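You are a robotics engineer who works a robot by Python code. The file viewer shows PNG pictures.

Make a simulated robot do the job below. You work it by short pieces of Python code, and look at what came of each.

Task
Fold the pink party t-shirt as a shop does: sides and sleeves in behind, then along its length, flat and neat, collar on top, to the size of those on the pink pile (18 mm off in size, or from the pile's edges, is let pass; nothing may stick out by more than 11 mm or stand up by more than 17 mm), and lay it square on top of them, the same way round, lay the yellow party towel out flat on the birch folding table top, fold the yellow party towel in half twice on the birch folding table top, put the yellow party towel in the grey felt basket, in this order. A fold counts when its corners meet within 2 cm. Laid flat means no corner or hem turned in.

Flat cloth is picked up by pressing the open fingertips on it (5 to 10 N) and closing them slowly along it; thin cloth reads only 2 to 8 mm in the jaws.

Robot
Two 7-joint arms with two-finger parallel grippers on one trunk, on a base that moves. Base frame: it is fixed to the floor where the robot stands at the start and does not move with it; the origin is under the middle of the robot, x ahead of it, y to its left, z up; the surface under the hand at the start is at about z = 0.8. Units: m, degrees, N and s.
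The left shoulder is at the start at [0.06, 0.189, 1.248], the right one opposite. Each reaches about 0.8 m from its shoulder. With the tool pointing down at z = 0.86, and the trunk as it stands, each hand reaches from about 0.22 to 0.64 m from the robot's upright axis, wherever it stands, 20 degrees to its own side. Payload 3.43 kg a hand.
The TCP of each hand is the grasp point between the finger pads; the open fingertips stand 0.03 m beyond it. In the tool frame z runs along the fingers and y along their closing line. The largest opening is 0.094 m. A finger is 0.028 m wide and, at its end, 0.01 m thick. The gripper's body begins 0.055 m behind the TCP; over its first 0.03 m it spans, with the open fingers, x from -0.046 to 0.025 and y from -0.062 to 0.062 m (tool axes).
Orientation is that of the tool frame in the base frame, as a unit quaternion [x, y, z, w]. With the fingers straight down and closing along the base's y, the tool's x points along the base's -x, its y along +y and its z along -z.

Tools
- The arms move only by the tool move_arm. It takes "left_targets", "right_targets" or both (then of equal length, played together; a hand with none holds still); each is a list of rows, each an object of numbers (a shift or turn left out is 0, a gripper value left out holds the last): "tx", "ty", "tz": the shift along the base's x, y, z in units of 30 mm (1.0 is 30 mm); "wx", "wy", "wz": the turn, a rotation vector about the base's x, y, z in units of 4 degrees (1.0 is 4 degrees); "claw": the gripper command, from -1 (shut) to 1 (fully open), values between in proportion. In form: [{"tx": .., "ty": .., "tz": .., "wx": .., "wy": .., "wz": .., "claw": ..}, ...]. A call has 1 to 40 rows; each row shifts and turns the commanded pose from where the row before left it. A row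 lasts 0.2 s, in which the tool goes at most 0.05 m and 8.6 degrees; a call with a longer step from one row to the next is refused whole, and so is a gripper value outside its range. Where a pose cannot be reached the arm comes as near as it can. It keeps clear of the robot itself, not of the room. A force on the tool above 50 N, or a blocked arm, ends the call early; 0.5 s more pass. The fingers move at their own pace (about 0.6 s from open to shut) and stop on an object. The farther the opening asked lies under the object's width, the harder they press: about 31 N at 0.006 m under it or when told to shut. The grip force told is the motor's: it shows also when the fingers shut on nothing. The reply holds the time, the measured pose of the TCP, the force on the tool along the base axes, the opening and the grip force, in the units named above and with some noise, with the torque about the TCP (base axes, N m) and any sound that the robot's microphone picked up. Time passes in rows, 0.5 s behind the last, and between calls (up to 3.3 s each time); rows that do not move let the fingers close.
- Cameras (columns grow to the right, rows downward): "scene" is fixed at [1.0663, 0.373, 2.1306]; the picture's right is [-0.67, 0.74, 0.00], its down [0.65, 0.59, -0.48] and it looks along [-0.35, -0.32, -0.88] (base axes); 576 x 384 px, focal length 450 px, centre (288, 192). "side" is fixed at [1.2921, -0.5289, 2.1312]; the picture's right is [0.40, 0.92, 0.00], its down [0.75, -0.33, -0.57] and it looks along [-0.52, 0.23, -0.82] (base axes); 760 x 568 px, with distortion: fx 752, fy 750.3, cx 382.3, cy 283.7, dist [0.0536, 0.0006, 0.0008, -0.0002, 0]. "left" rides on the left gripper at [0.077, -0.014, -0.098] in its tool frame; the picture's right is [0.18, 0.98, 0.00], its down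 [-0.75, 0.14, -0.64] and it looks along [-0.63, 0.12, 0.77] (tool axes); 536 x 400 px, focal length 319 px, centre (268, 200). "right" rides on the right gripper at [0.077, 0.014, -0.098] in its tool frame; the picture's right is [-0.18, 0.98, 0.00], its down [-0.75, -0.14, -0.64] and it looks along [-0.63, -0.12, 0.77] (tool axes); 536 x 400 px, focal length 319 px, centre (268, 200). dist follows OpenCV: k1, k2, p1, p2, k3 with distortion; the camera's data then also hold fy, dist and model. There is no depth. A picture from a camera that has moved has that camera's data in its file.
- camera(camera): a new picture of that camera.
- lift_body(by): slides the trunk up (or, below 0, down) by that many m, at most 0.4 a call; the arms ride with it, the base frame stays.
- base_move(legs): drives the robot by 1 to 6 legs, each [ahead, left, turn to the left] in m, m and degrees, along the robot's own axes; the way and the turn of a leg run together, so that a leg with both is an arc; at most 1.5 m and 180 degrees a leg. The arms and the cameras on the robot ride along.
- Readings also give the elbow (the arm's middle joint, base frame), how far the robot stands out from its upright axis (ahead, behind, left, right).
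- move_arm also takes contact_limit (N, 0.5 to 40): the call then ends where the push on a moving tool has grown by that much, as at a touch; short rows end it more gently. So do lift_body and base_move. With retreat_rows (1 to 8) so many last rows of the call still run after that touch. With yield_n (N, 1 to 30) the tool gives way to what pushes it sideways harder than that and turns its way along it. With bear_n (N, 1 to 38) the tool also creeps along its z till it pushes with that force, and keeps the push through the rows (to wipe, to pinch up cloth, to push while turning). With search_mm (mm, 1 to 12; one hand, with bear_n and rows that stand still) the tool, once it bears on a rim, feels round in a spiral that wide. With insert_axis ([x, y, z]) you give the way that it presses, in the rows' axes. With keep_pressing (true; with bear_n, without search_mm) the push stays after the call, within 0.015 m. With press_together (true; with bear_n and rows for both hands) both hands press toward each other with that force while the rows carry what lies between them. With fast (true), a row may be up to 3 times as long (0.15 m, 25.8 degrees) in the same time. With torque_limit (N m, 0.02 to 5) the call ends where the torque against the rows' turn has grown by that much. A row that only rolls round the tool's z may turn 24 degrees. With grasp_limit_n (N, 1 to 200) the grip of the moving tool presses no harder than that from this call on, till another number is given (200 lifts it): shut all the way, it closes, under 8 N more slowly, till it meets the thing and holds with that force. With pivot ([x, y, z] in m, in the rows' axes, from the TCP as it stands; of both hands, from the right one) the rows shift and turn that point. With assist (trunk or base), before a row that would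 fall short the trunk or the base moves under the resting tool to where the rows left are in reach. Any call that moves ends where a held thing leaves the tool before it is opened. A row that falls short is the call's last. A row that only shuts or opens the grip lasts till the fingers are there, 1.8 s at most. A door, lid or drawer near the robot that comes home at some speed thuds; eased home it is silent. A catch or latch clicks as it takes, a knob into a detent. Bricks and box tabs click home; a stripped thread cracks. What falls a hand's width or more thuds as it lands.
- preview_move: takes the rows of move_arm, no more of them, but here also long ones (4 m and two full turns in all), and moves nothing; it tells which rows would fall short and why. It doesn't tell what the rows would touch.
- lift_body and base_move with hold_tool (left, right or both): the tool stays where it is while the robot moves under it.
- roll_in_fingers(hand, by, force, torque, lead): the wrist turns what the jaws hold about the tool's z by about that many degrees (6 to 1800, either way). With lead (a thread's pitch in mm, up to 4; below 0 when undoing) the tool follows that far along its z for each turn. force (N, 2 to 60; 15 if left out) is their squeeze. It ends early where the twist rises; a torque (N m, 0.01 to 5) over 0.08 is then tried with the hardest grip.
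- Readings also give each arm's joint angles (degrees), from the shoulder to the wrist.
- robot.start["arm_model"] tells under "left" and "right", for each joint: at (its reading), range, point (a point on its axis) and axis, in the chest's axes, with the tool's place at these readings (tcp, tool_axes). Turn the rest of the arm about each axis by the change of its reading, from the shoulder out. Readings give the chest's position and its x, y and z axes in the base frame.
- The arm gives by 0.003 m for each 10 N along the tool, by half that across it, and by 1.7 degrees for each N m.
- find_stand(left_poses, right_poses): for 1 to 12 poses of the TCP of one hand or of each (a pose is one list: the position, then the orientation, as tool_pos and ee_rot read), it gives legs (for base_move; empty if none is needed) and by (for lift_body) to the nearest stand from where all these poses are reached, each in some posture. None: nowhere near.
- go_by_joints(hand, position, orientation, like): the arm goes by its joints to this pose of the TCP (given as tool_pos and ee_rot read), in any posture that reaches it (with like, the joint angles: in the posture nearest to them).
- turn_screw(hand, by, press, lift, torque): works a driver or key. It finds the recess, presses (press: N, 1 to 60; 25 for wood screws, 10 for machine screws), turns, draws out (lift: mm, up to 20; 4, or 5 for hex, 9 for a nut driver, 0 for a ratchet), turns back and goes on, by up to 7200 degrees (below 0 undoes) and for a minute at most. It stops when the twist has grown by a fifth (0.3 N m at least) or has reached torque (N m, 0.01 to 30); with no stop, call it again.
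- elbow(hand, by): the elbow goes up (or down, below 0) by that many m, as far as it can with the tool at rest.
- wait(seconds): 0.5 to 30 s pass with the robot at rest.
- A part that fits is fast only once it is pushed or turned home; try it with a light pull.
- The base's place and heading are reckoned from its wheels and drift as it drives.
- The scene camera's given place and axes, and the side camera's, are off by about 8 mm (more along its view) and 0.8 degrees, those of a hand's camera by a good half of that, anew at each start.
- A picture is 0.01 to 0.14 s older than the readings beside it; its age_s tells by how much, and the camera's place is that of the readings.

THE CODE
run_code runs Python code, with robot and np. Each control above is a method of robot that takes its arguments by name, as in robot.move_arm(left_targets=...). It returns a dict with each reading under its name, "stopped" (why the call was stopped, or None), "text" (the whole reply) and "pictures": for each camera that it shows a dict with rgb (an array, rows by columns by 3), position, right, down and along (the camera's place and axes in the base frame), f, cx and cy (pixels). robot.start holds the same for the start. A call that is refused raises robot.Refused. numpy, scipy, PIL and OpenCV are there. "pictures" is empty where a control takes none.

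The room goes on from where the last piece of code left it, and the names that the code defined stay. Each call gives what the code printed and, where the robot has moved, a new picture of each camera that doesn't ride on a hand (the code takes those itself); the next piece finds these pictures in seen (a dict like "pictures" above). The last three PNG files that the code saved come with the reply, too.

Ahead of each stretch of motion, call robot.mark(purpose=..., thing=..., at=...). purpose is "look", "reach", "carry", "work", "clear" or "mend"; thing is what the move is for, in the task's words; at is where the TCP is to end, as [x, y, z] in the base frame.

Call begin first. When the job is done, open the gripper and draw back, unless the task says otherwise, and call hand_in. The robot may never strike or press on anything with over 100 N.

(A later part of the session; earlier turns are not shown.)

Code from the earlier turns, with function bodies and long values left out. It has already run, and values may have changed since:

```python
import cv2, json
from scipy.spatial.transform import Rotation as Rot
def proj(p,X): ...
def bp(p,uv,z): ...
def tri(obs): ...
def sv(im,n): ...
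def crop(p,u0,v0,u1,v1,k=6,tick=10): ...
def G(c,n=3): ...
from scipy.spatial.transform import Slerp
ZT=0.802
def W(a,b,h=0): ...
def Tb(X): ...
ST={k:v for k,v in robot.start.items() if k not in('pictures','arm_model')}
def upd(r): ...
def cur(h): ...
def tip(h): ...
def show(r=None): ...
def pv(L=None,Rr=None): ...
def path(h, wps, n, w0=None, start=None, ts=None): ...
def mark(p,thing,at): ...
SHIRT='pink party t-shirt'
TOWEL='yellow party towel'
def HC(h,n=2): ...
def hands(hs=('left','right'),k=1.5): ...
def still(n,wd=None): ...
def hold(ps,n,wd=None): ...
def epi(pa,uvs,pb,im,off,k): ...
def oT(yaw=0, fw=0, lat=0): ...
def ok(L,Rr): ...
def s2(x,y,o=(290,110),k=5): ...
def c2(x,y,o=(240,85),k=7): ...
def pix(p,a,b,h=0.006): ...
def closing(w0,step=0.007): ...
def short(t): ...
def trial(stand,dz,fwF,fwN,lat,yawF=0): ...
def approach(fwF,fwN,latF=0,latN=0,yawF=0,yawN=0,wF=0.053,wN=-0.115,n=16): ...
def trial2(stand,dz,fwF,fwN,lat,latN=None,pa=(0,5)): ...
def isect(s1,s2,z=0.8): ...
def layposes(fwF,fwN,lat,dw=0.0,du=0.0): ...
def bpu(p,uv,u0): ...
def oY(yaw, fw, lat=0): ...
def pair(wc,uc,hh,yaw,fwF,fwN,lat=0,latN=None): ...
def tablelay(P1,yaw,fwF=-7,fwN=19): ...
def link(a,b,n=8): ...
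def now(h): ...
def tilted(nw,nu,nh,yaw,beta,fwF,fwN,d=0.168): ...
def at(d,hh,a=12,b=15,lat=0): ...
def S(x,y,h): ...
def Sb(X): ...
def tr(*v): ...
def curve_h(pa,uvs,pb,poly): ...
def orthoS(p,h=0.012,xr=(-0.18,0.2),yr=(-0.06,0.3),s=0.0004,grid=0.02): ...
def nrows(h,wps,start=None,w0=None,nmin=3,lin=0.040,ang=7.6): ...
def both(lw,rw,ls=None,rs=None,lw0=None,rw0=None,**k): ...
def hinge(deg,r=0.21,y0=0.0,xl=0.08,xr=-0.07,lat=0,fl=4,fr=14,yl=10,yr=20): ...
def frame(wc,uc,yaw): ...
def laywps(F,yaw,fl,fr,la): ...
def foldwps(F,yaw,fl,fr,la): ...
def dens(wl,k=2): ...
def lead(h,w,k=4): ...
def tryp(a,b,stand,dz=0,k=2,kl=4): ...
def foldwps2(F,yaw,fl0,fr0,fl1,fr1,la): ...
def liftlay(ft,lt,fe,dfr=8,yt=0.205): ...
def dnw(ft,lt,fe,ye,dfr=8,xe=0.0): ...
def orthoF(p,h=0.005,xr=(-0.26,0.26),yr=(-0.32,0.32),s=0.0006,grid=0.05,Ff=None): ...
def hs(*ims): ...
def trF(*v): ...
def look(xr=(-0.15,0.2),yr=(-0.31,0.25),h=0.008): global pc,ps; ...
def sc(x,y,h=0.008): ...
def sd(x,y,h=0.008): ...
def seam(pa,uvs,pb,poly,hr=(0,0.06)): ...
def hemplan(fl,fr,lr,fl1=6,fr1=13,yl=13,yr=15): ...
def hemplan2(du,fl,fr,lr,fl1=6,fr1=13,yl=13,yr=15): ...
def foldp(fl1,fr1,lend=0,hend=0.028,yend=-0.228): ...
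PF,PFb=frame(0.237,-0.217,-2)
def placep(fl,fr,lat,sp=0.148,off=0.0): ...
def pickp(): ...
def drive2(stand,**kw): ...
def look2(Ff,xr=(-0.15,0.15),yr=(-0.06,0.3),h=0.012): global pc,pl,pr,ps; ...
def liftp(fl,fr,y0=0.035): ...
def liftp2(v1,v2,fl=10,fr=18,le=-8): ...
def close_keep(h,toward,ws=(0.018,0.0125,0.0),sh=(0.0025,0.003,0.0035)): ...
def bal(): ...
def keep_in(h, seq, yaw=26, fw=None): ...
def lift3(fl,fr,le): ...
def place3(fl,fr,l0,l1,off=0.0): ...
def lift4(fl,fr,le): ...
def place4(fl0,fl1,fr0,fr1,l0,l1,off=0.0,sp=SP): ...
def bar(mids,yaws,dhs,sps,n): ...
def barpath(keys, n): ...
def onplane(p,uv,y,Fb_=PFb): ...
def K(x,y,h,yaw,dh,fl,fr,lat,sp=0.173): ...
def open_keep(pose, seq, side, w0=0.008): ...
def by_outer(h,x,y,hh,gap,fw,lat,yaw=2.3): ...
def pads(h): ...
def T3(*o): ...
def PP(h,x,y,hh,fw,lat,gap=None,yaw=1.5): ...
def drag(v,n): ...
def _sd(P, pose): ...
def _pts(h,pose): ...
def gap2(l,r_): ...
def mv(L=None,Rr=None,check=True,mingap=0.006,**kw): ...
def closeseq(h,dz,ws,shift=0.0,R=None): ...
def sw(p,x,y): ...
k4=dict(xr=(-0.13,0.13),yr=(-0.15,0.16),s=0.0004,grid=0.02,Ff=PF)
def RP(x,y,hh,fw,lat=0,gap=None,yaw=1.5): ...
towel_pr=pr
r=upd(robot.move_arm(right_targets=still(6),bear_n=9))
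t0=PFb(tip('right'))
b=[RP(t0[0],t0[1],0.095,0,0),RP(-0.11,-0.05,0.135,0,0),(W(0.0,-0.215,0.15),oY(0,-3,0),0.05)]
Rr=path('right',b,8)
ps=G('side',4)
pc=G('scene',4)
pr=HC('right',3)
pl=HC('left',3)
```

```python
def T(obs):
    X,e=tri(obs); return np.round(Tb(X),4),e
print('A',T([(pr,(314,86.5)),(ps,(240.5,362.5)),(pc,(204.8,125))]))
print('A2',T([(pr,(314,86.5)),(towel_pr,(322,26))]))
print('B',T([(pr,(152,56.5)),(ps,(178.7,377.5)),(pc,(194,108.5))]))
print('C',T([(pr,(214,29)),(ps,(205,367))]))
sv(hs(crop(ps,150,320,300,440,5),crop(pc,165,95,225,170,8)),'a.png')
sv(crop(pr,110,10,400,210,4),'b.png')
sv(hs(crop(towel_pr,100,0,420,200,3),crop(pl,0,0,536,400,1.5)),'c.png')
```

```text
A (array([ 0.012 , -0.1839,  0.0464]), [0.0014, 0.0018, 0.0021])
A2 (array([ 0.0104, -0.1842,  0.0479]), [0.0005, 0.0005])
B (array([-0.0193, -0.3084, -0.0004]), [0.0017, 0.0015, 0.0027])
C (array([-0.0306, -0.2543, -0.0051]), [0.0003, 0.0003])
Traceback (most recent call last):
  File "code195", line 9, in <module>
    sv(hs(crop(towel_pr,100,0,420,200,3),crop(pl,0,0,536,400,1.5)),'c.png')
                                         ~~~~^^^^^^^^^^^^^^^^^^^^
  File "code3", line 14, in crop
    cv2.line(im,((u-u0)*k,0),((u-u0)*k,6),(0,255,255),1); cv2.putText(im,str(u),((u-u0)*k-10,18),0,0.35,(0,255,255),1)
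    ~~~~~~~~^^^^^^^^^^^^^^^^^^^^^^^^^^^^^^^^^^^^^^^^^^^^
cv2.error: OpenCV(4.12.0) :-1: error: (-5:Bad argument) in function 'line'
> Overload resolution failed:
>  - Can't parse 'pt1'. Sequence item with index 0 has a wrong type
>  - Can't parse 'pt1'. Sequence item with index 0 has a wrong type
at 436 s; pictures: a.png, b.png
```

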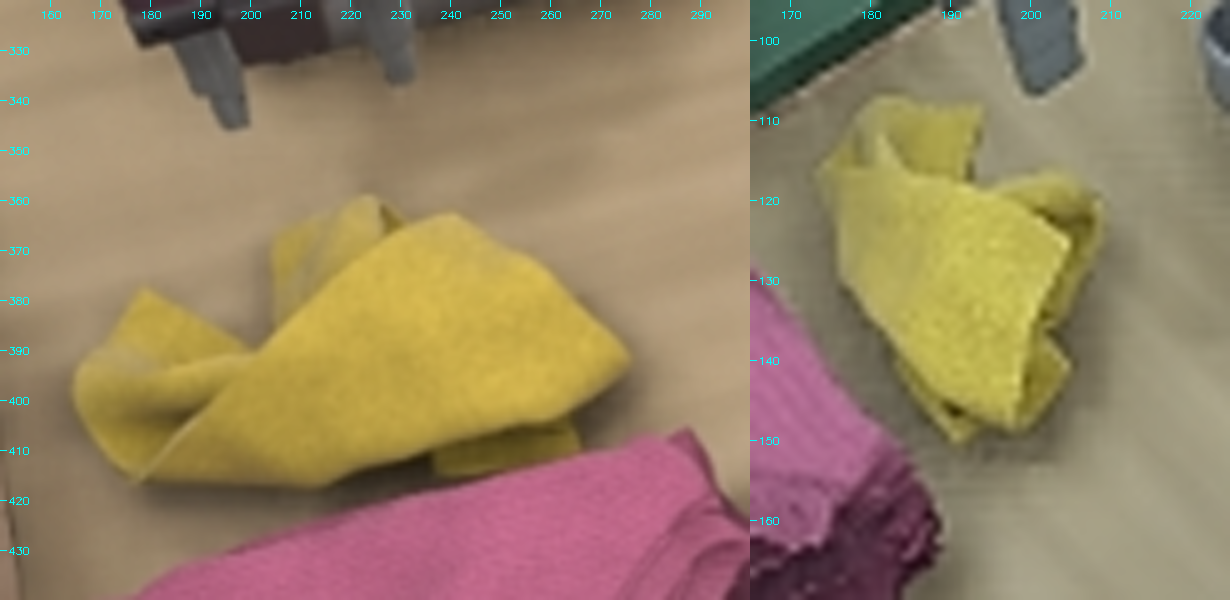

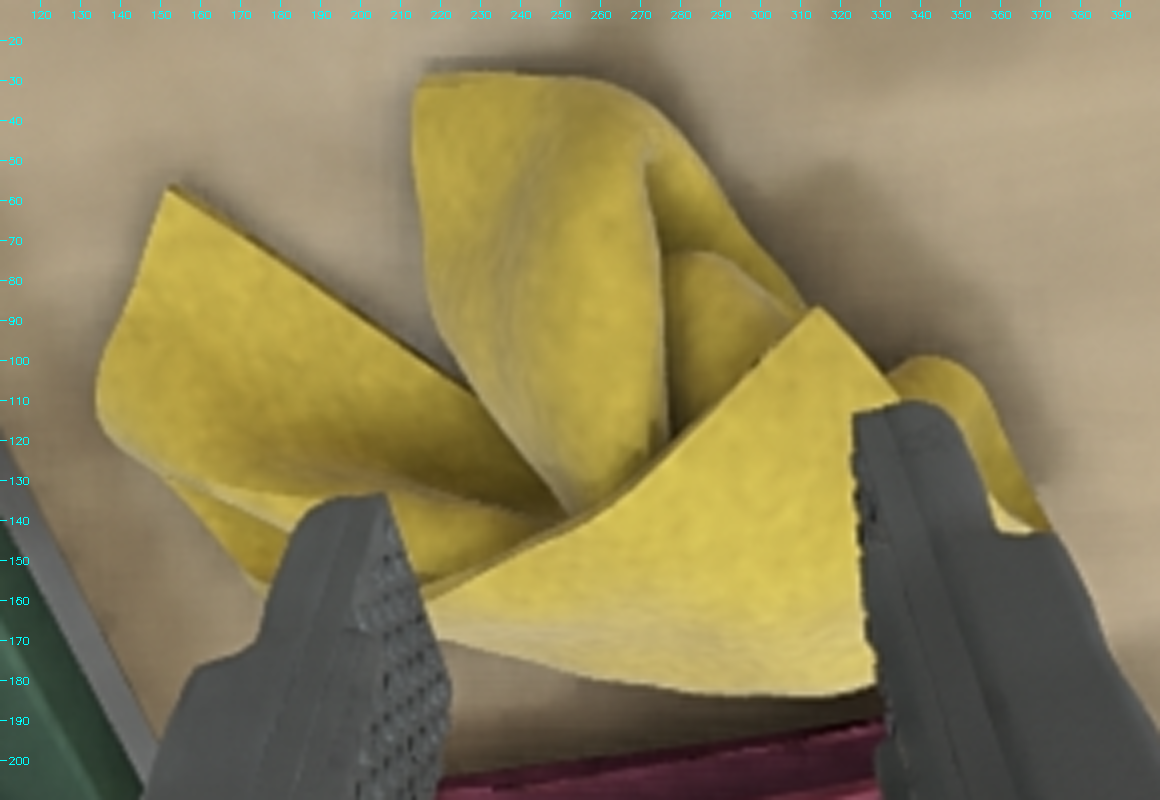

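```python
def BP(p,uv,h): return np.round(Tb(bp(p,uv,ZT+h)[0]),4)
print('B edges', BP(pr,(152,56.5),0.003), BP(pr,(144,85),0.005),BP(pr,(134,108),0.012), BP(pr,(190,83),0.003),BP(pr,(226,108),0.003))
print('roll',T([(ps,(177.5,416)),(pc,(174,117))]))
print('AD fold',T([(ps,(276,392)),(pc,(198,148))]))
print('D',T([(ps,(266,412)),(pc,(191.5,150))]))
print('C ridge',T([(pr,(268,35)),(ps,(225,359.5))]),T([(pr,(268,35)),(pc,(207,118))]))
print('loop',T([(pr,(346,99)),(pc,(205,140.5))]))
# depth along edge A->roll by epipolar crossing
def epi(p1,uv,p2,poly):
    best=None
    P=np.array(poly,float)
    for a,b in zip(P[:-1],P[1:]):
        for t in np.linspace(0,1,25):
            X,e=tri([(p1,uv),(p2,tuple(a+(b-a)*t))])
            if best is None or e[0]<best[1]: best=(np.round(Tb(X),4),e[0])
    return best
eS=[(240.5,362.5),(232,364),(220,373),(208,384),(200,392),(190,403),(178,416)]
for uv in [(300,101),(285,114),(270,128),(250,141),(218,158)]: print(uv,epi(pr,uv,ps,eS),epi(pr,uv,pc,[(204.8,125),(198,120),(192,118),(184,117),(174,117)]))
sv(hs(crop(towel_pr,100,0,420,200,3),crop(pl,0,0,536,400,1)),'c.png')
print(Tb(towel_pr['position']),Tb(pr['position']))
print(ST['left_joints'] if 'left_joints' in ST else list(ST.keys()))
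```

```text
B edges [-0.0217 -0.3073  0.003 ] [-0.002  -0.3223  0.005 ] [ 0.0131 -0.3358  0.012 ] [ 0.004  -0.2841  0.003 ] [ 0.0308 -0.2599  0.003 ]
roll (array([ 0.0649, -0.3203,  0.0054]), [0.0003, 0.0003])
AD fold (array([ 0.0854, -0.1308,  0.0299]), [0.0004, 0.0004])
D (array([ 0.1015, -0.1595, -0.0027]), [0.0021, 0.0021])
C ridge (array([-0.0225, -0.2119,  0.0163]), [0.0001, 0.0001]) (array([-0.0206, -0.2147,  0.0291]), [0.0052, 0.0052])
loop (array([ 0.0408, -0.1559,  0.007 ]), [0.0007, 0.0007])
(300, 101) (array([ 0.0156, -0.1959,  0.0564]), 0.0001) (array([ 0.0176, -0.1958,  0.0511]), 0.0001)
(285, 114) (array([ 0.022 , -0.208 ,  0.0591]), 0.0002) (array([ 0.0225, -0.2078,  0.0579]), 0.0)
(270, 128) (array([ 0.0296, -0.2203,  0.0616]), 0.0002) (array([ 0.0299, -0.2201,  0.0608]), 0.0001)
(250, 141) (array([ 0.0382, -0.2368,  0.0595]), 0.0002) (array([ 0.0388, -0.2372,  0.0583]), 0.0)
(218, 158) (array([ 0.0531, -0.2673,  0.0503]), 0.0001) (array([ 0.0552, -0.2685,  0.0463]), 0.0001)
[-0.03284861 -0.21206667  0.28817424] [-0.07013662 -0.20265646  0.27678804]
['stopped', 'text', 'time_s', 'left_tool_pos', 'left_ee_rot', 'left_force', 'left_ft_torque', 'left_grip_width', 'left_gripper_force', 'left_joint angles', 'left_elbow', 'right_tool_pos', 'right_ee_rot', 'right_force', 'right_ft_torque', 'right_grip_width', 'right_gripper_force', 'right_joint angles', 'right_elbow', 'trunk travel left (down, up)', 'robot x, y, heading', 'stands out', 'chest position', 'chest axes', "left joints allow a turn about the tool's z of", "right joints allow a turn about the tool's z of", 'left_mean force', 'right_mean force', 'right hand out of reach, approached as far as the arm can', 'stopped in row 3 (right hand)']
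at 436 s; pictures: c.png
```

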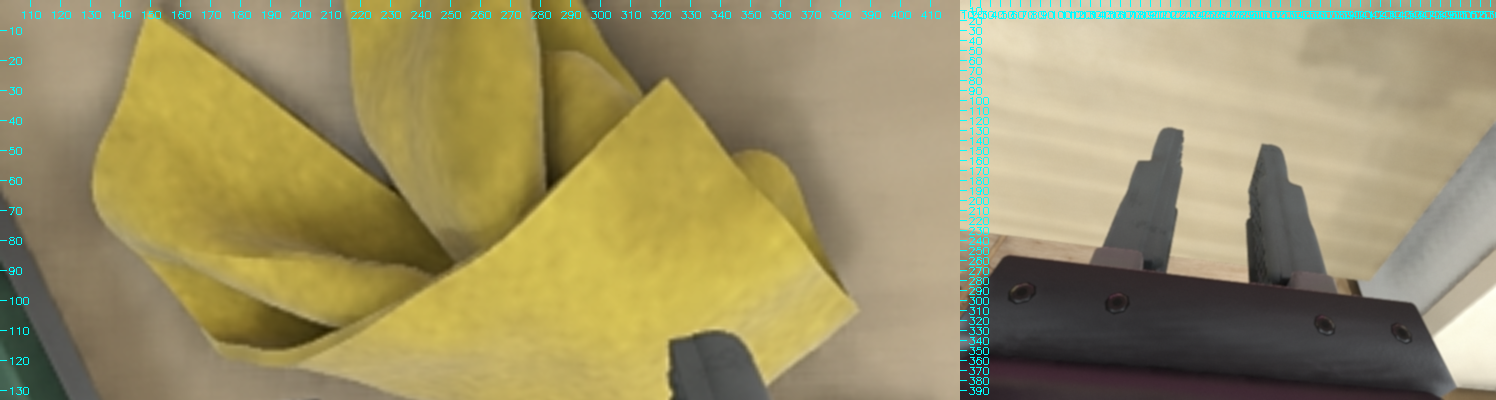

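```python
for uv in [(333,41),(345,56),(360,73),(386,103)]: print(uv,epi(towel_pr,uv,pc,[(204.8,125),(202,130),(200,136),(199,142),(198,148)]),epi(towel_pr,uv,ps,[(240.5,362.5),(248,368),(257,371),(267,382),(276,392)]))
def dirv(a): return W(np.cos(np.radians(a)),np.sin(np.radians(a)),0)-W(0,0,0)
UP=np.array([0,0,1.0])
A0=W(0.012,-0.184,0.047); B0=W(-0.021,-0.3075,0)
for ang,tl in [(-30,55),(-45,60),(-60,62),(-45,50)]:
    RL=oY(-90+ang,0,tl); g=A0+dirv(ang)*0.028+UP*0.008; pre=g-RL.apply([0,0,0.06])
    RR=oY(-30,0,5); gb=B0+dirv(-39)*0.018+dirv(42)*0.005
    L,Rr=both([(pre+UP*0.04+dirv(90)*0.08,Slerp([0,1],Rot.concatenate([cur('left')[1],RL]))(0.8),0.05),(pre,RL,0.05),(g,RL,0.05)],[(gb+UP*0.07,RR,0.034),(gb+UP*0.005,RR,0.034)])
    print(ang,tl,len(L),ok(L,Rr)[1][:400],round(min(gap2(a,b) for a,b in zip(L,Rr)),3))
print(ST['left_joint angles'],ST['right_joint angles'])
print([j['range'] for j in robot.start['arm_model']['left']['joints']] if 'joints' in robot.start['arm_model']['left'] else robot.start['arm_model']['left'])
```

```text
(333, 41) (array([ 0.0197, -0.1779,  0.0536]), 0.0001) (array([ 0.0202, -0.1777,  0.0515]), 0.0001)
(345, 56) (array([ 0.03  , -0.1708,  0.0562]), 0.0001) (array([ 0.0311, -0.17  ,  0.052 ]), 0.0001)
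(360, 73) (array([ 0.0425, -0.1614,  0.0584]), 0.0) (array([ 0.0418, -0.162 ,  0.0606]), 0.0001)
(386, 103) (array([ 0.0755, -0.1374,  0.0404]), 0.0) (array([ 0.076 , -0.1371,  0.0393]), 0.0)
-30 55 25 left hand would fall short: row 12, 13, 14, 15, 16, 17, 18, 19, 20, 21, 22 (row 12: the arm would meet the robot's body; short by 0.013 m and 3.0 degrees; the last pose is in reach with the trunk moved by -0.7 m; with assist the robot looks for a place from which the rows are in reach) 0.04
-45 60 28 left hand would fall short: row 13, 14, 15, 16, 17, 18, 19, 20, 21, 22, 23, 24 (row 13: the arm would meet the robot's body; short by 0.018 m and 6.0 degrees; another posture of the arm reaches the last pose; with assist the robot looks for a place from which the rows are in reach) 0.041
-60 62 30 left hand would fall short: row 10, 11, 12, 13, 14, 15, 16, 17, 18, 19, 20, 21, 22, 23, 24, 25, 26, 28 (row 10: joint 2, 3, 7 at its end (1 is at the shoulder); short by 0.023 m and 7.0 degrees; another posture of the arm reaches the last pose; with assist the robot looks for a place from which the rows are in reach) 0.03
-45 50 28 left hand would fall short: row 14, 15, 16, 17, 18, 19, 20, 21, 22, 23, 24 (row 14: the arm would meet the robot's body; short by 0.007 m and 2.0 degrees; another posture of the arm reaches the last pose; with assist the robot looks for a place from which the rows are in reach) 0.04
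[22.6, 41.4, 21.0, 97.1, 0.4, 20.3, -22.7] [-9.1, 19.1, 44.9, 114.2, 6.2, 4.3, 2.2]
{'at': [-33.0, 21.77, 12.1, 114.26, -0.54, 31.91, 33.52], 'range': [[-129.0, 129.0], [-18.0, 155.0], [-26.0, 95.0], [2.0, 147.0], [-164.0, 164.0], [-115.0, 55.0], [-172.0, 172.0]], 'point': [[0.0589, 0.19, -0.0997], [0.0588, 0.1901, 0.0003], [0.108, 0.1582, 0.1478], [0.2063, 0.0944, 0.2604], [0.2694, 0.0534, 0.2053], [0.351, 0.0004, 0.0493], [0.3512, 0.0006, -0.0207]], 'axis': [[-0.001, 0.001, 1.0], [0.5446, 0.8387, -0.0003], [0.5446, 0.8387, -0.0003], [0.5446, 0.8387, -0.0003], [-0.4436, 0.2884, 0.8485], [0.5513, 0.8343, 0.0047], [-0.0031, -0.0036, 1.0]], 'slides': [False, False, False, False, False, False, False], 'tcp': [0.3516, 0.0011, -0.1557], 'tool_axes': [[-1.0, -0.0011, -0.0031], [-0.0011, 1.0, 0.0036], [0.0031, 0.0036, -1.0]]}
at 436 s; pictures: scene, side
```

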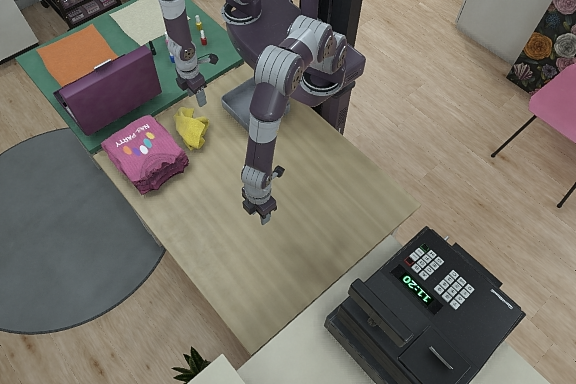

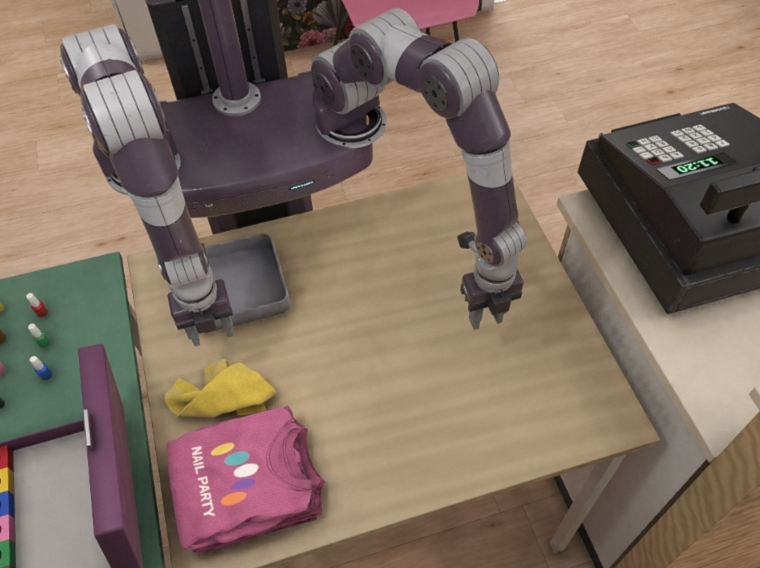

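```python
for stand in [(-0.40,-0.03,0),(-0.43,-0.03,0),(-0.43,0.03,0),(-0.46,0.0,0)]:
  for ang,tl in [(-25,58),(-40,58)]:
    RL=oY(-90+ang,0,tl); g=A0+dirv(ang)*0.028+UP*0.008; pre=g-RL.apply([0,0,0.06])
    RR=oY(-30,0,5); gb=B0+dirv(-39)*0.018+dirv(42)*0.005
    a=[(pre,RL,None),(g,RL,None),(W(0.0,-0.02,0.22),oY(-100,10,30),None),(W(0.02,0.29,0.33),oY(-90,15,10),None)]
    b=[(gb+UP*0.07,RR,None),(gb,RR,None),(W(0.0,-0.22,0.22),oY(30,0,0),None),(W(0.02,0.01,0.33),oY(90,15,-10),None)]
    try: print(stand,ang,tl,tryp(a,b,stand,k=3,kl=8)[1][:300])
    except Exception as e: print(e)
```

```text
(-0.4, -0.03, 0) -25 58 left hand: row 14, 15, 16, 17 (row 14: joint 2, 5 at its end; short by 0.01 m and 1.0 degrees)
(-0.4, -0.03, 0) -40 58 every row is in reach
(-0.43, -0.03, 0) -25 58 left hand: row 14, 15 (row 14: joint 3, 5 at its end; short by 0.022 m and 3.0 degrees)
(-0.43, -0.03, 0) -40 58 left hand: row 3, 7, 8, 9, 10, 11, 12, 13, 14, 15, 16, 17 (row 3: joint 3 at its end; short by 0.036 m and 11.0 degrees)
(-0.43, 0.03, 0) -25 58 every row is in reach
(-0.43, 0.03, 0) -40 58 left hand: row 11 (row 11: the arm would meet the robot's body; short by 0.021 m and 0.0 degrees)
(-0.46, 0.0, 0) -25 58 every row is in reach
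(-0.46, 0.0, 0) -40 58 left hand: row 8, 9, 10, 11, 12, 13 (row 8: joint 3, 5 at its end; short by 0.059 m and 18.0 degrees)
at 436 s; pictures: scene, side
```

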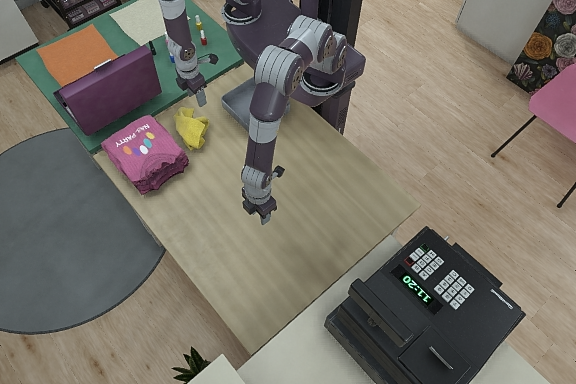

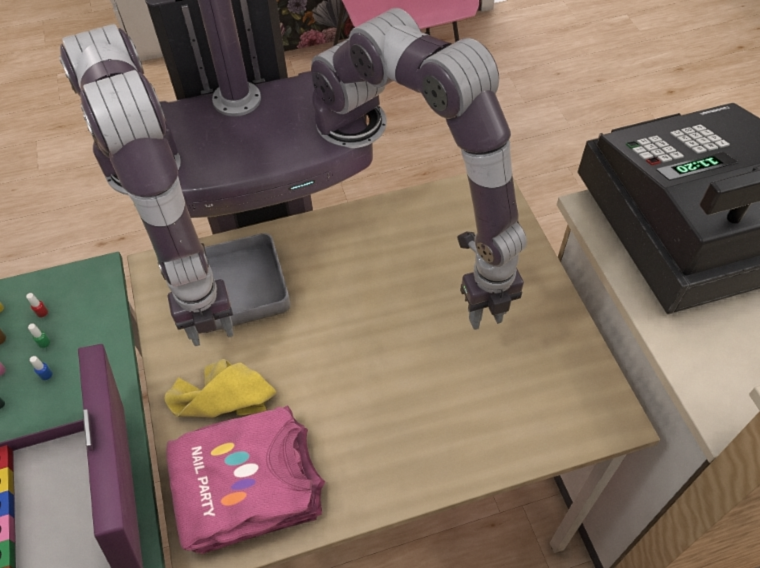

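```python
for stand in [(-0.41,0.03,0),(-0.41,0.07,0),(-0.43,0.07,0),(-0.40,0.10,0)]:
  for ang,tl in [(-20,58),(-35,58)]:
    RL=oY(-90+ang,0,tl); g=A0+dirv(ang)*0.028+UP*0.008; pre=g-RL.apply([0,0,0.06])
    RR=oY(-30,0,5); gb=B0+dirv(-39)*0.018+dirv(42)*0.005
    a=[(pre,RL,None),(g,RL,None),(W(0.0,-0.02,0.22),oY(-100,10,30),None),(W(0.18,0.32,0.31),oY(-90,15,10),None),(W(0.03,0.32,0.15),oY(-90,15,10),None),(W(-0.11,0.32,0.01),oY(-90,15,15),None)]
    b=[(gb+UP*0.07,RR,None),(gb,RR,None),(W(0.0,-0.22,0.22),oY(30,0,0),None),(W(0.18,0.05,0.31),oY(90,15,-10),None),(W(0.03,0.05,0.15),oY(90,15,-10),None),(W(-0.11,0.05,0.01),oY(90,15,-15),None)]
    try: print(stand,ang,tl,tryp(a,b,stand,k=5,kl=12)[1][:330])
    except Exception as e: print(e)
```

```text
(-0.41, 0.03, 0) -20 58 right hand: row 36, 37 (row 36: joint 3, 7 at its end; short by 0.032 m and 1.0 degrees)
(-0.41, 0.03, 0) -35 58 right hand: row 36, 37 (row 36: joint 3, 7 at its end; short by 0.032 m and 1.0 degrees)
(-0.41, 0.07, 0) -20 58 left hand: row 12 (row 12: the arm would meet the robot's body; short by 0.044 m and 9.0 degrees) | right hand: row 35, 36, 37 (row 35: joint 3, 7 at its end; short by 0.006 m and 1.0 degrees)
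(-0.41, 0.07, 0) -35 58 right hand: row 35, 36, 37 (row 35: joint 3, 7 at its end; short by 0.006 m and 1.0 degrees)
(-0.43, 0.07, 0) -20 58 left hand: row 16 (row 16: the arm would meet the robot's body; short by 0.012 m and 0.0 degrees) | right hand: row 36, 37 (row 36: joint 3, 7 at its end; short by 0.03 m and 1.0 degrees)
(-0.43, 0.07, 0) -35 58 right hand: row 36, 37 (row 36: joint 3, 7 at its end; short by 0.03 m and 1.0 degrees)
(-0.4, 0.1, 0) -20 58 left hand: row 11, 12 (row 11: the arm would meet the robot's body; short by 0.036 m and 7.0 degrees) | right hand: row 35, 36, 37 (row 35: joint 3, 7 at its end; short by 0.02 m and 1.0 degrees)
(-0.4, 0.1, 0) -35 58 left hand: row 17 (row 17: the arm would meet the robot's body; short by 0.012 m and 0.0 degrees) | right hand: row 35, 36, 37 (row 35: joint 3, 7 at its end; short by 0.02 m and 1.0 degrees)
at 436 s; pictures: scene, side
```

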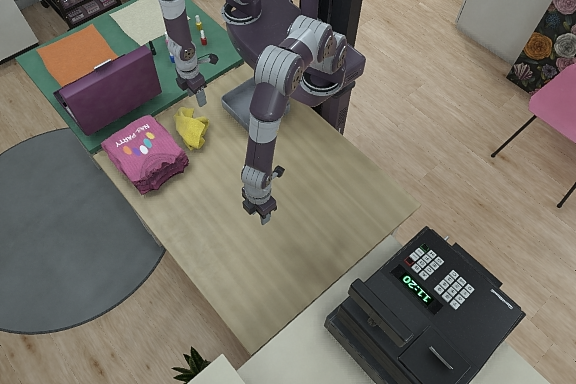

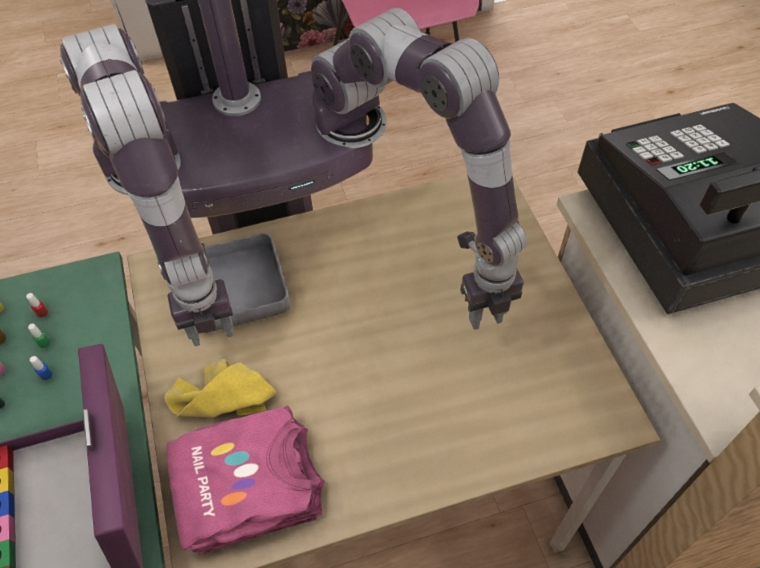

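```python
mark('reach',TOWEL,B0)
r=drive2((-0.41,0.04,0),hold_tool='right')
print(np.round(Tb(tip('left')),3),np.round(Tb(tip('right')),3),ST['left_joint angles'],ST['right_joint angles'])
ps=G('side',4); pc=G('scene',4); pr=HC('right',3)
sv(crop(pr,110,0,400,210,4),'b.png')
ang,tl=-30,58
RL=oY(-90+ang,0,tl); g=A0+dirv(ang)*0.028+UP*0.008; pre=g-RL.apply([0,0,0.065])
RR=oY(-32,0,5); gb=B0+dirv(-39)*0.018+dirv(42)*0.005
L,Rr=both([(pre,RL,0.05)],[(gb+UP*0.06,RR,0.034)])
print(len(L),ok(L,Rr)[1][:400],round(min(gap2(a,b) for a,b in zip(L,Rr)),3))
```

```text
left tip [0.0054 0.3782 0.1501] F [0.0, 0.3, 0.8] w 0.0342 gf 0.1 J [22.6, 41.2, 21.1, 97.2, 0.4, 20.2, -22.7]
right tip [ 0.0005 -0.2158  0.1483] F [0.2, 0.0, -0.3] w 0.0491 gf 0.0 J [10.8, 33.1, 34.1, 93.5, -0.3, 22.1, -10.3]
t 440.0 base [0.1389, -0.243, -6.9] chest [0.1376, -0.2427, 1.2667]
stand [-0.41  0.04] -0.4 None
[0.005 0.378 0.15 ] [ 0.001 -0.216  0.148] [22.6, 41.2, 21.1, 97.2, 0.4, 20.2, -22.7] [10.8, 33.1, 34.1, 93.5, -0.3, 22.1, -10.3]
24 every row is in reach 0.051
at 440 s; pictures: scene, side, b.png
```

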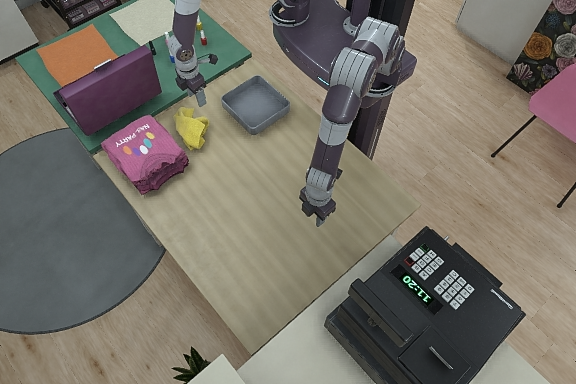

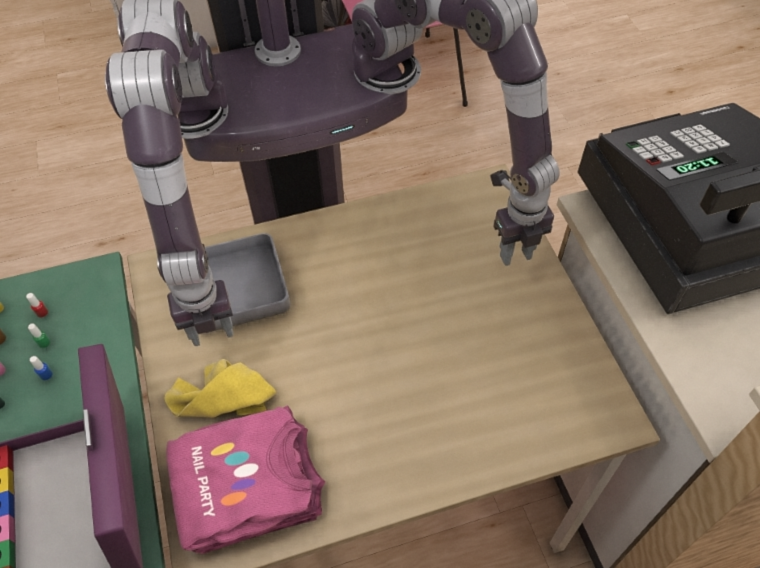

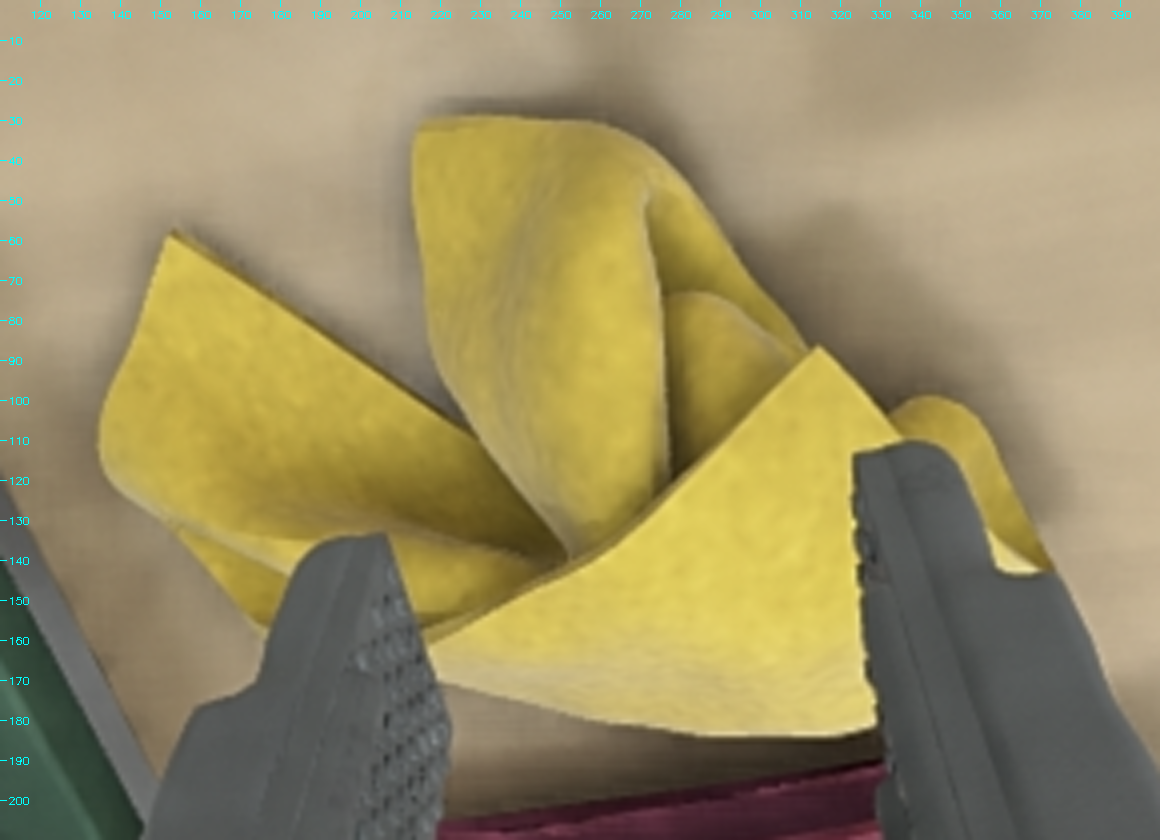

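```python
sv(hs(crop(ps,190,220,310,335,5),crop(pc,215,65,300,145,7)),'a.png')
def bodypts(tp,R):
    P=[]
    for z in np.linspace(-0.085,-0.15,8):
        for x in (-0.046,-0.01,0.025):
            for y in (-0.062,0.062): P.append(tp+R.apply([x,y,z]))
    return np.array([Tb(p) for p in P])
def rimgap(tp,R):
    P=bodypts(tp,R); dw=np.maximum(P[:,0]+0.11,0); du=np.maximum(P[:,1]+0.055,0); dh=np.maximum(P[:,2]-0.06,0)
    return np.sqrt(dw**2+du**2+dh**2).min()
for ang,tl in [(-30,52),(-40,55),(-50,56),(-45,52)]:
    RL=oY(-90+ang,0,tl); g=A0+dirv(ang)*0.028+dirv(ang+90)*0.004+UP*0.007
    mid=g-dirv(ang)*0.026+UP*0.004; pre=g-dirv(ang)*0.05+UP*0.035
    L,Rr=both([(pre,RL,0.052)],[(gb+UP*0.06,RR,0.034)])
    L2=L[::2]+[L[-1],(mid,RL,None),(g,RL,None)]+link((g,RL),(W(0.0,-0.02,0.22),oY(-100,10,30)),6)+link((W(0.0,-0.02,0.22),oY(-100,10,30)),(W(0.18,0.32,0.31),oY(-90,15,10)),6)
    print(ang,tl,[round(rimgap(p,RL),3) for p in (pre,mid,g)],round(min(rimgap(a[0],a[1]) for a in L),3),pv(L2,None)['text'][:200])
```

```text
-30 52 [np.float64(0.032), np.float64(0.009), np.float64(0.021)] 0.032 every row is in reach
-40 55 [np.float64(0.027), np.float64(0.008), np.float64(0.018)] 0.027 every row is in reach
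-50 56 [np.float64(0.026), np.float64(0.013), np.float64(0.022)] 0.026 every row is in reach
-45 52 [np.float64(0.033), np.float64(0.016), np.float64(0.027)] 0.033 left hand would fall short: row 13, 14, 15, 16 (row 13: joint 3, 5 at its end (1 is at the shoulder); short by 0.022 m and 7.0 degrees; another posture of the arm reaches the last pose; with assist th
at 440 s; pictures: scene, side, a.png
```

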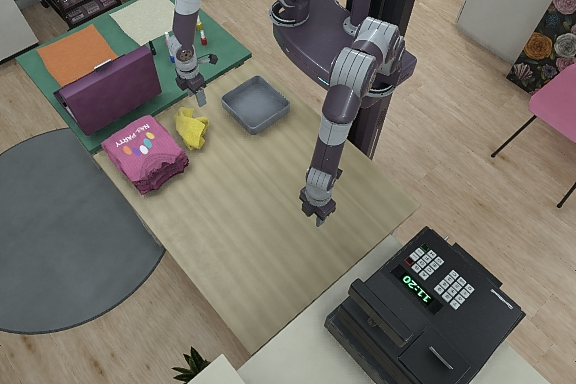

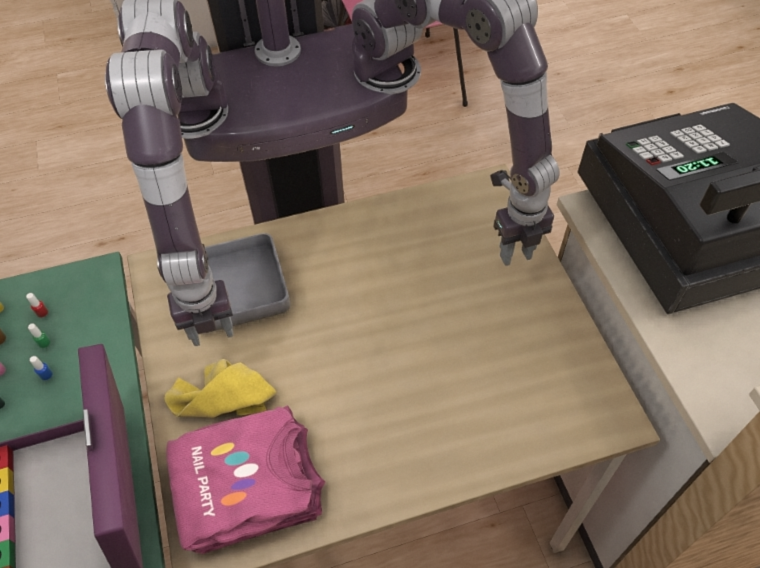

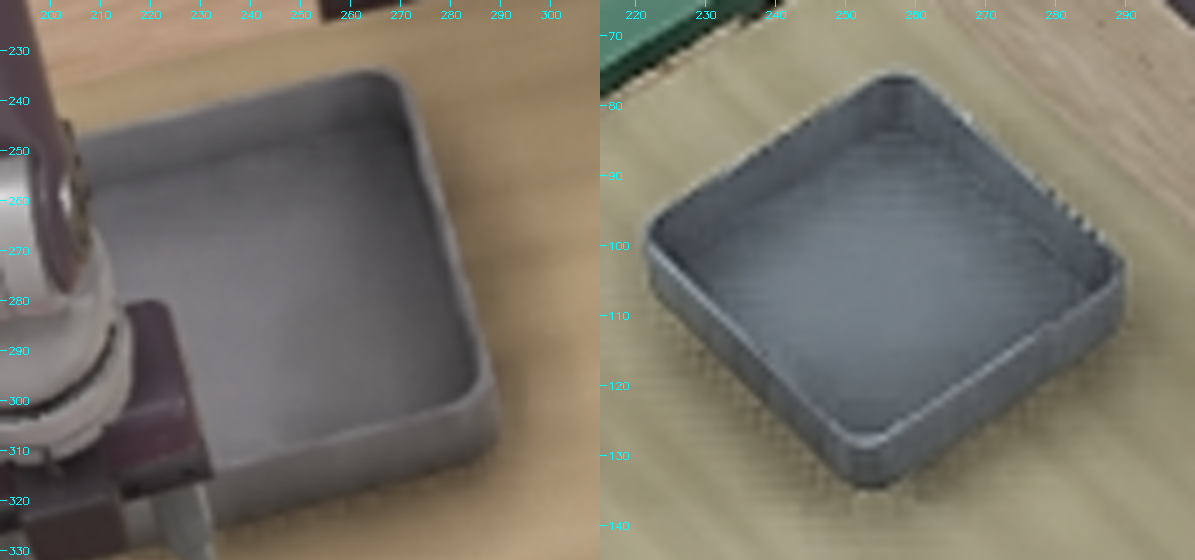

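```python
print('rim far+u',T([(ps,(284.5,299.5)),(pc,(253,128))]),'near+u',T([(ps,(268.5,235)),(pc,(289,103))]))
print([BP(pc,uv,0.06) for uv in [(222,98.5),(257,76),(289,103),(253,128),(237,114)]])
ang,tl=-50,56
RL=oY(-90+ang,0,tl); g=A0+dirv(ang)*0.028+dirv(ang+90)*0.004+UP*0.007
mid=g-dirv(ang)*0.026+UP*0.004; pre=g-dirv(ang)*0.05+UP*0.035
L,Rr=both([(pre,RL,0.052)],[(gb+UP*0.06,RR,0.034)])
mark('reach',TOWEL,g)
r=mv(L,Rr)
ps=G('side',4); pc=G('scene',4); pr=HC('right',3); pl=HC('left',3)
sv(crop(pl,100,20,440,280,3),'a.png'); sv(crop(pr,100,20,440,280,3),'b.png')
```

```text
rim far+u (array([-0.1127, -0.0684,  0.0363]), [0.0, 0.0]) near+u (array([-0.2804, -0.0642,  0.0468]), [0.0002, 0.0002])
[array([-0.1008, -0.2327,  0.06  ]), array([-0.2679, -0.2346,  0.06  ]), array([-0.2733, -0.056 ,  0.06  ]), array([-0.1025, -0.0534,  0.06  ]), array([-0.0982, -0.1397,  0.06  ])]
left tip [ 0.0012 -0.164   0.0891] F [-1.3, 0.7, 1.9] w 0.0522 gf 0.0 J [-46.4, 57.6, 41.8, 77.6, -3.8, -53.0, -89.8]
right tip [-0.0035 -0.3159  0.06  ] F [0.3, -0.2, -0.6] w 0.0342 gf 0.1 J [28.6, 48.6, 36.7, 79.8, 18.9, 15.4, -14.8]
t 447.2 base [0.1389, -0.2431, -6.9] chest [0.1374, -0.2454, 1.267]
at 447 s; pictures: scene, side, a.png, b.png
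```

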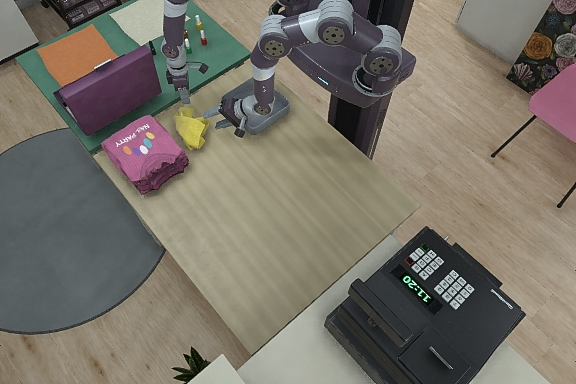

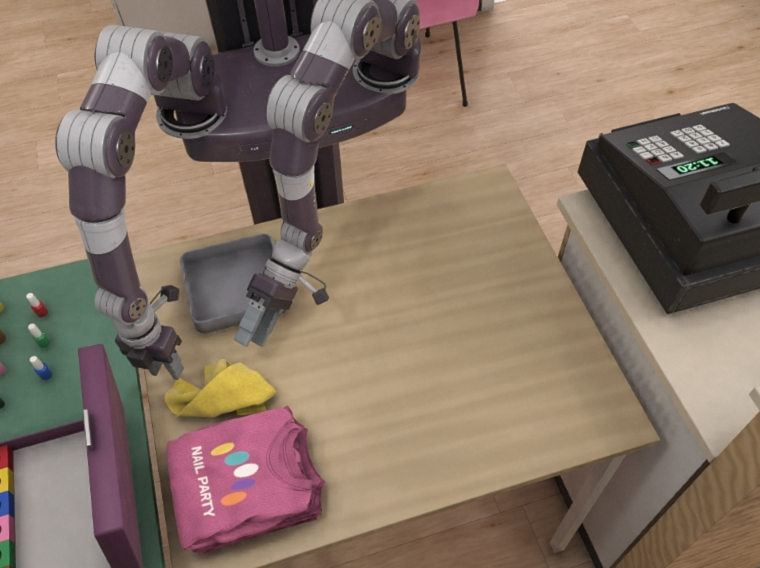

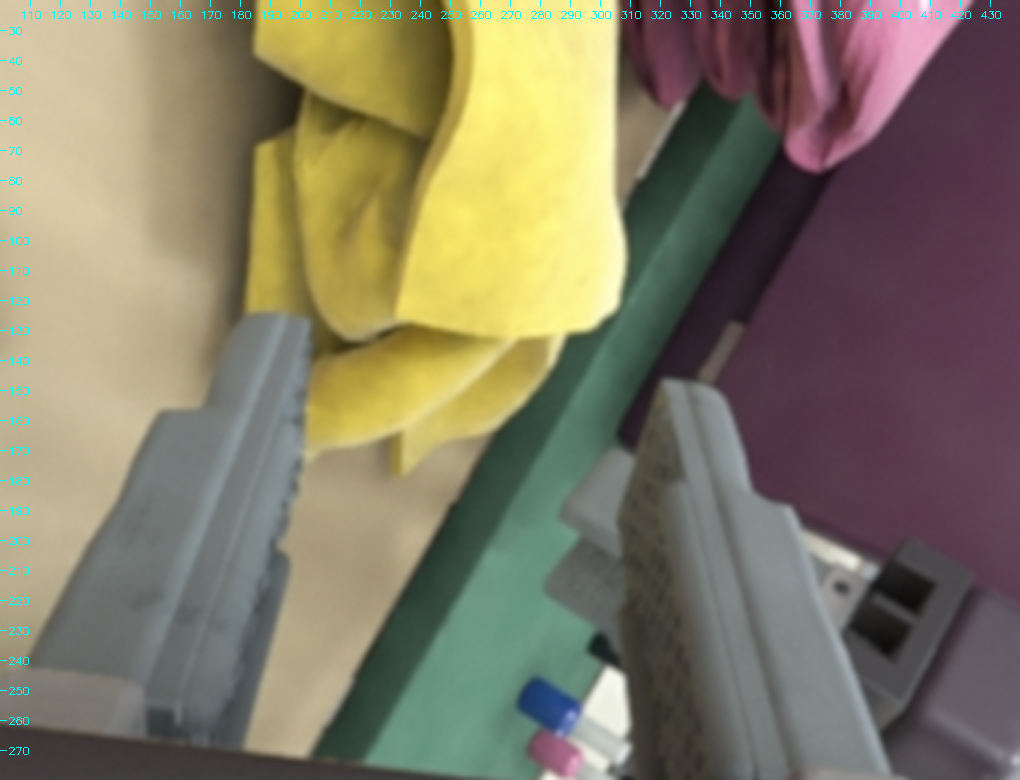

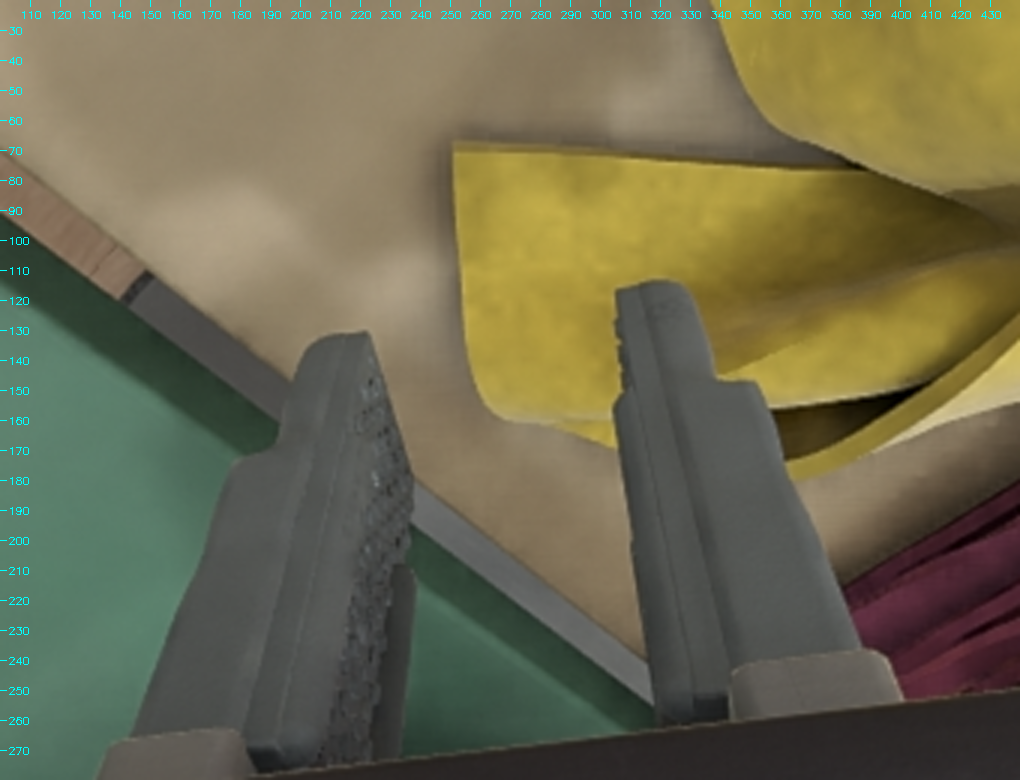

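```python
print('A',T([(pl,(232.5,125.5)),(ps,(240.5,362.5)),(pc,(204.8,125))]), T([(pl,(232.5,125.5)),(towel_pr,(322,26))]))
print('B',T([(pr,(251,69)),(pl,(233,178)),(ps,(178.7,377.5))]),BP(pr,(251,69),0.003),BP(pr,(251,69),0.006))
print('B edge',BP(pr,(253,115),0.005),BP(pr,(257,145),0.01),BP(pr,(330,73),0.003))
print('bump',T([(pl,(218,133)),(towel_pr,(292,18))]),epi(towel_pr,(300,20),pl,[(200,100),(203,115),(210,128),(218,133),(228,129)]),epi(towel_pr,(312,33),pl,[(200,60),(199,80),(200,100),(203,115),(210,128),(218,133),(228,129)]))
def fingerbox(tp,R,gap,sgn):
    return np.array([tp+R.apply([x,sgn*(gap/2+y),z]) for z in (0,-0.03) for (x,y) in ((-0.014,0),(0.014,0),(0.014,0.01),(-0.014,0.01))])
def overlay(p,boxes,k=3,col=(255,0,0)):
    im=cv2.resize(p['rgb'],None,fx=k,fy=k,interpolation=cv2.INTER_CUBIC).copy()
    for Bx in boxes:
        q=np.array([np.ravel(proj(p,X))[:2] for X in Bx]); q=((q+0.5)*k).astype(int)
        for i,j in [(0,1),(1,2),(2,3),(3,0),(4,5),(5,6),(6,7),(7,4),(0,4),(1,5),(2,6),(3,7)]: cv2.line(im,tuple(map(int,q[i])),tuple(map(int,q[j])),col,1)
    return im
bl=[fingerbox(g,RL,0.052,s) for s in (1,-1)]
print([np.round(Tb(b[:2].mean(0)),3) for b in bl])
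sv(overlay(pl,bl)[0:800,400:1200],'a.png')
br=[fingerbox(gb,RR,0.034,s) for s in (1,-1)]
sv(overlay(pr,br)[0:700,400:1300],'b.png')
```

```text
A (array([ 0.0169, -0.1806,  0.0562]), [0.0014, 0.0011, 0.0022]) (array([ 0.0135, -0.1844,  0.0547]), [0.0042, 0.0042])
B (array([-0.0163, -0.3069,  0.0074]), [0.0043, 0.0042, 0.001]) [-0.0196 -0.3075  0.003 ] [-0.0204 -0.307   0.006 ]
B edge [-3.000e-04 -3.251e-01  5.000e-03] [ 0.0139 -0.3358  0.01  ] [ 0.0134 -0.2768  0.003 ]
bump (array([ 0.0076, -0.2025,  0.037 ]), [0.0038, 0.0038]) (array([ 0.0089, -0.197 ,  0.0338]), 0.0024) (array([ 0.0171, -0.1891,  0.0292]), 0.0)
[array([ 0.042, -0.214,  0.076]), array([ 0.024, -0.192,  0.032])]
at 447 s; pictures: a.png, b.png
```

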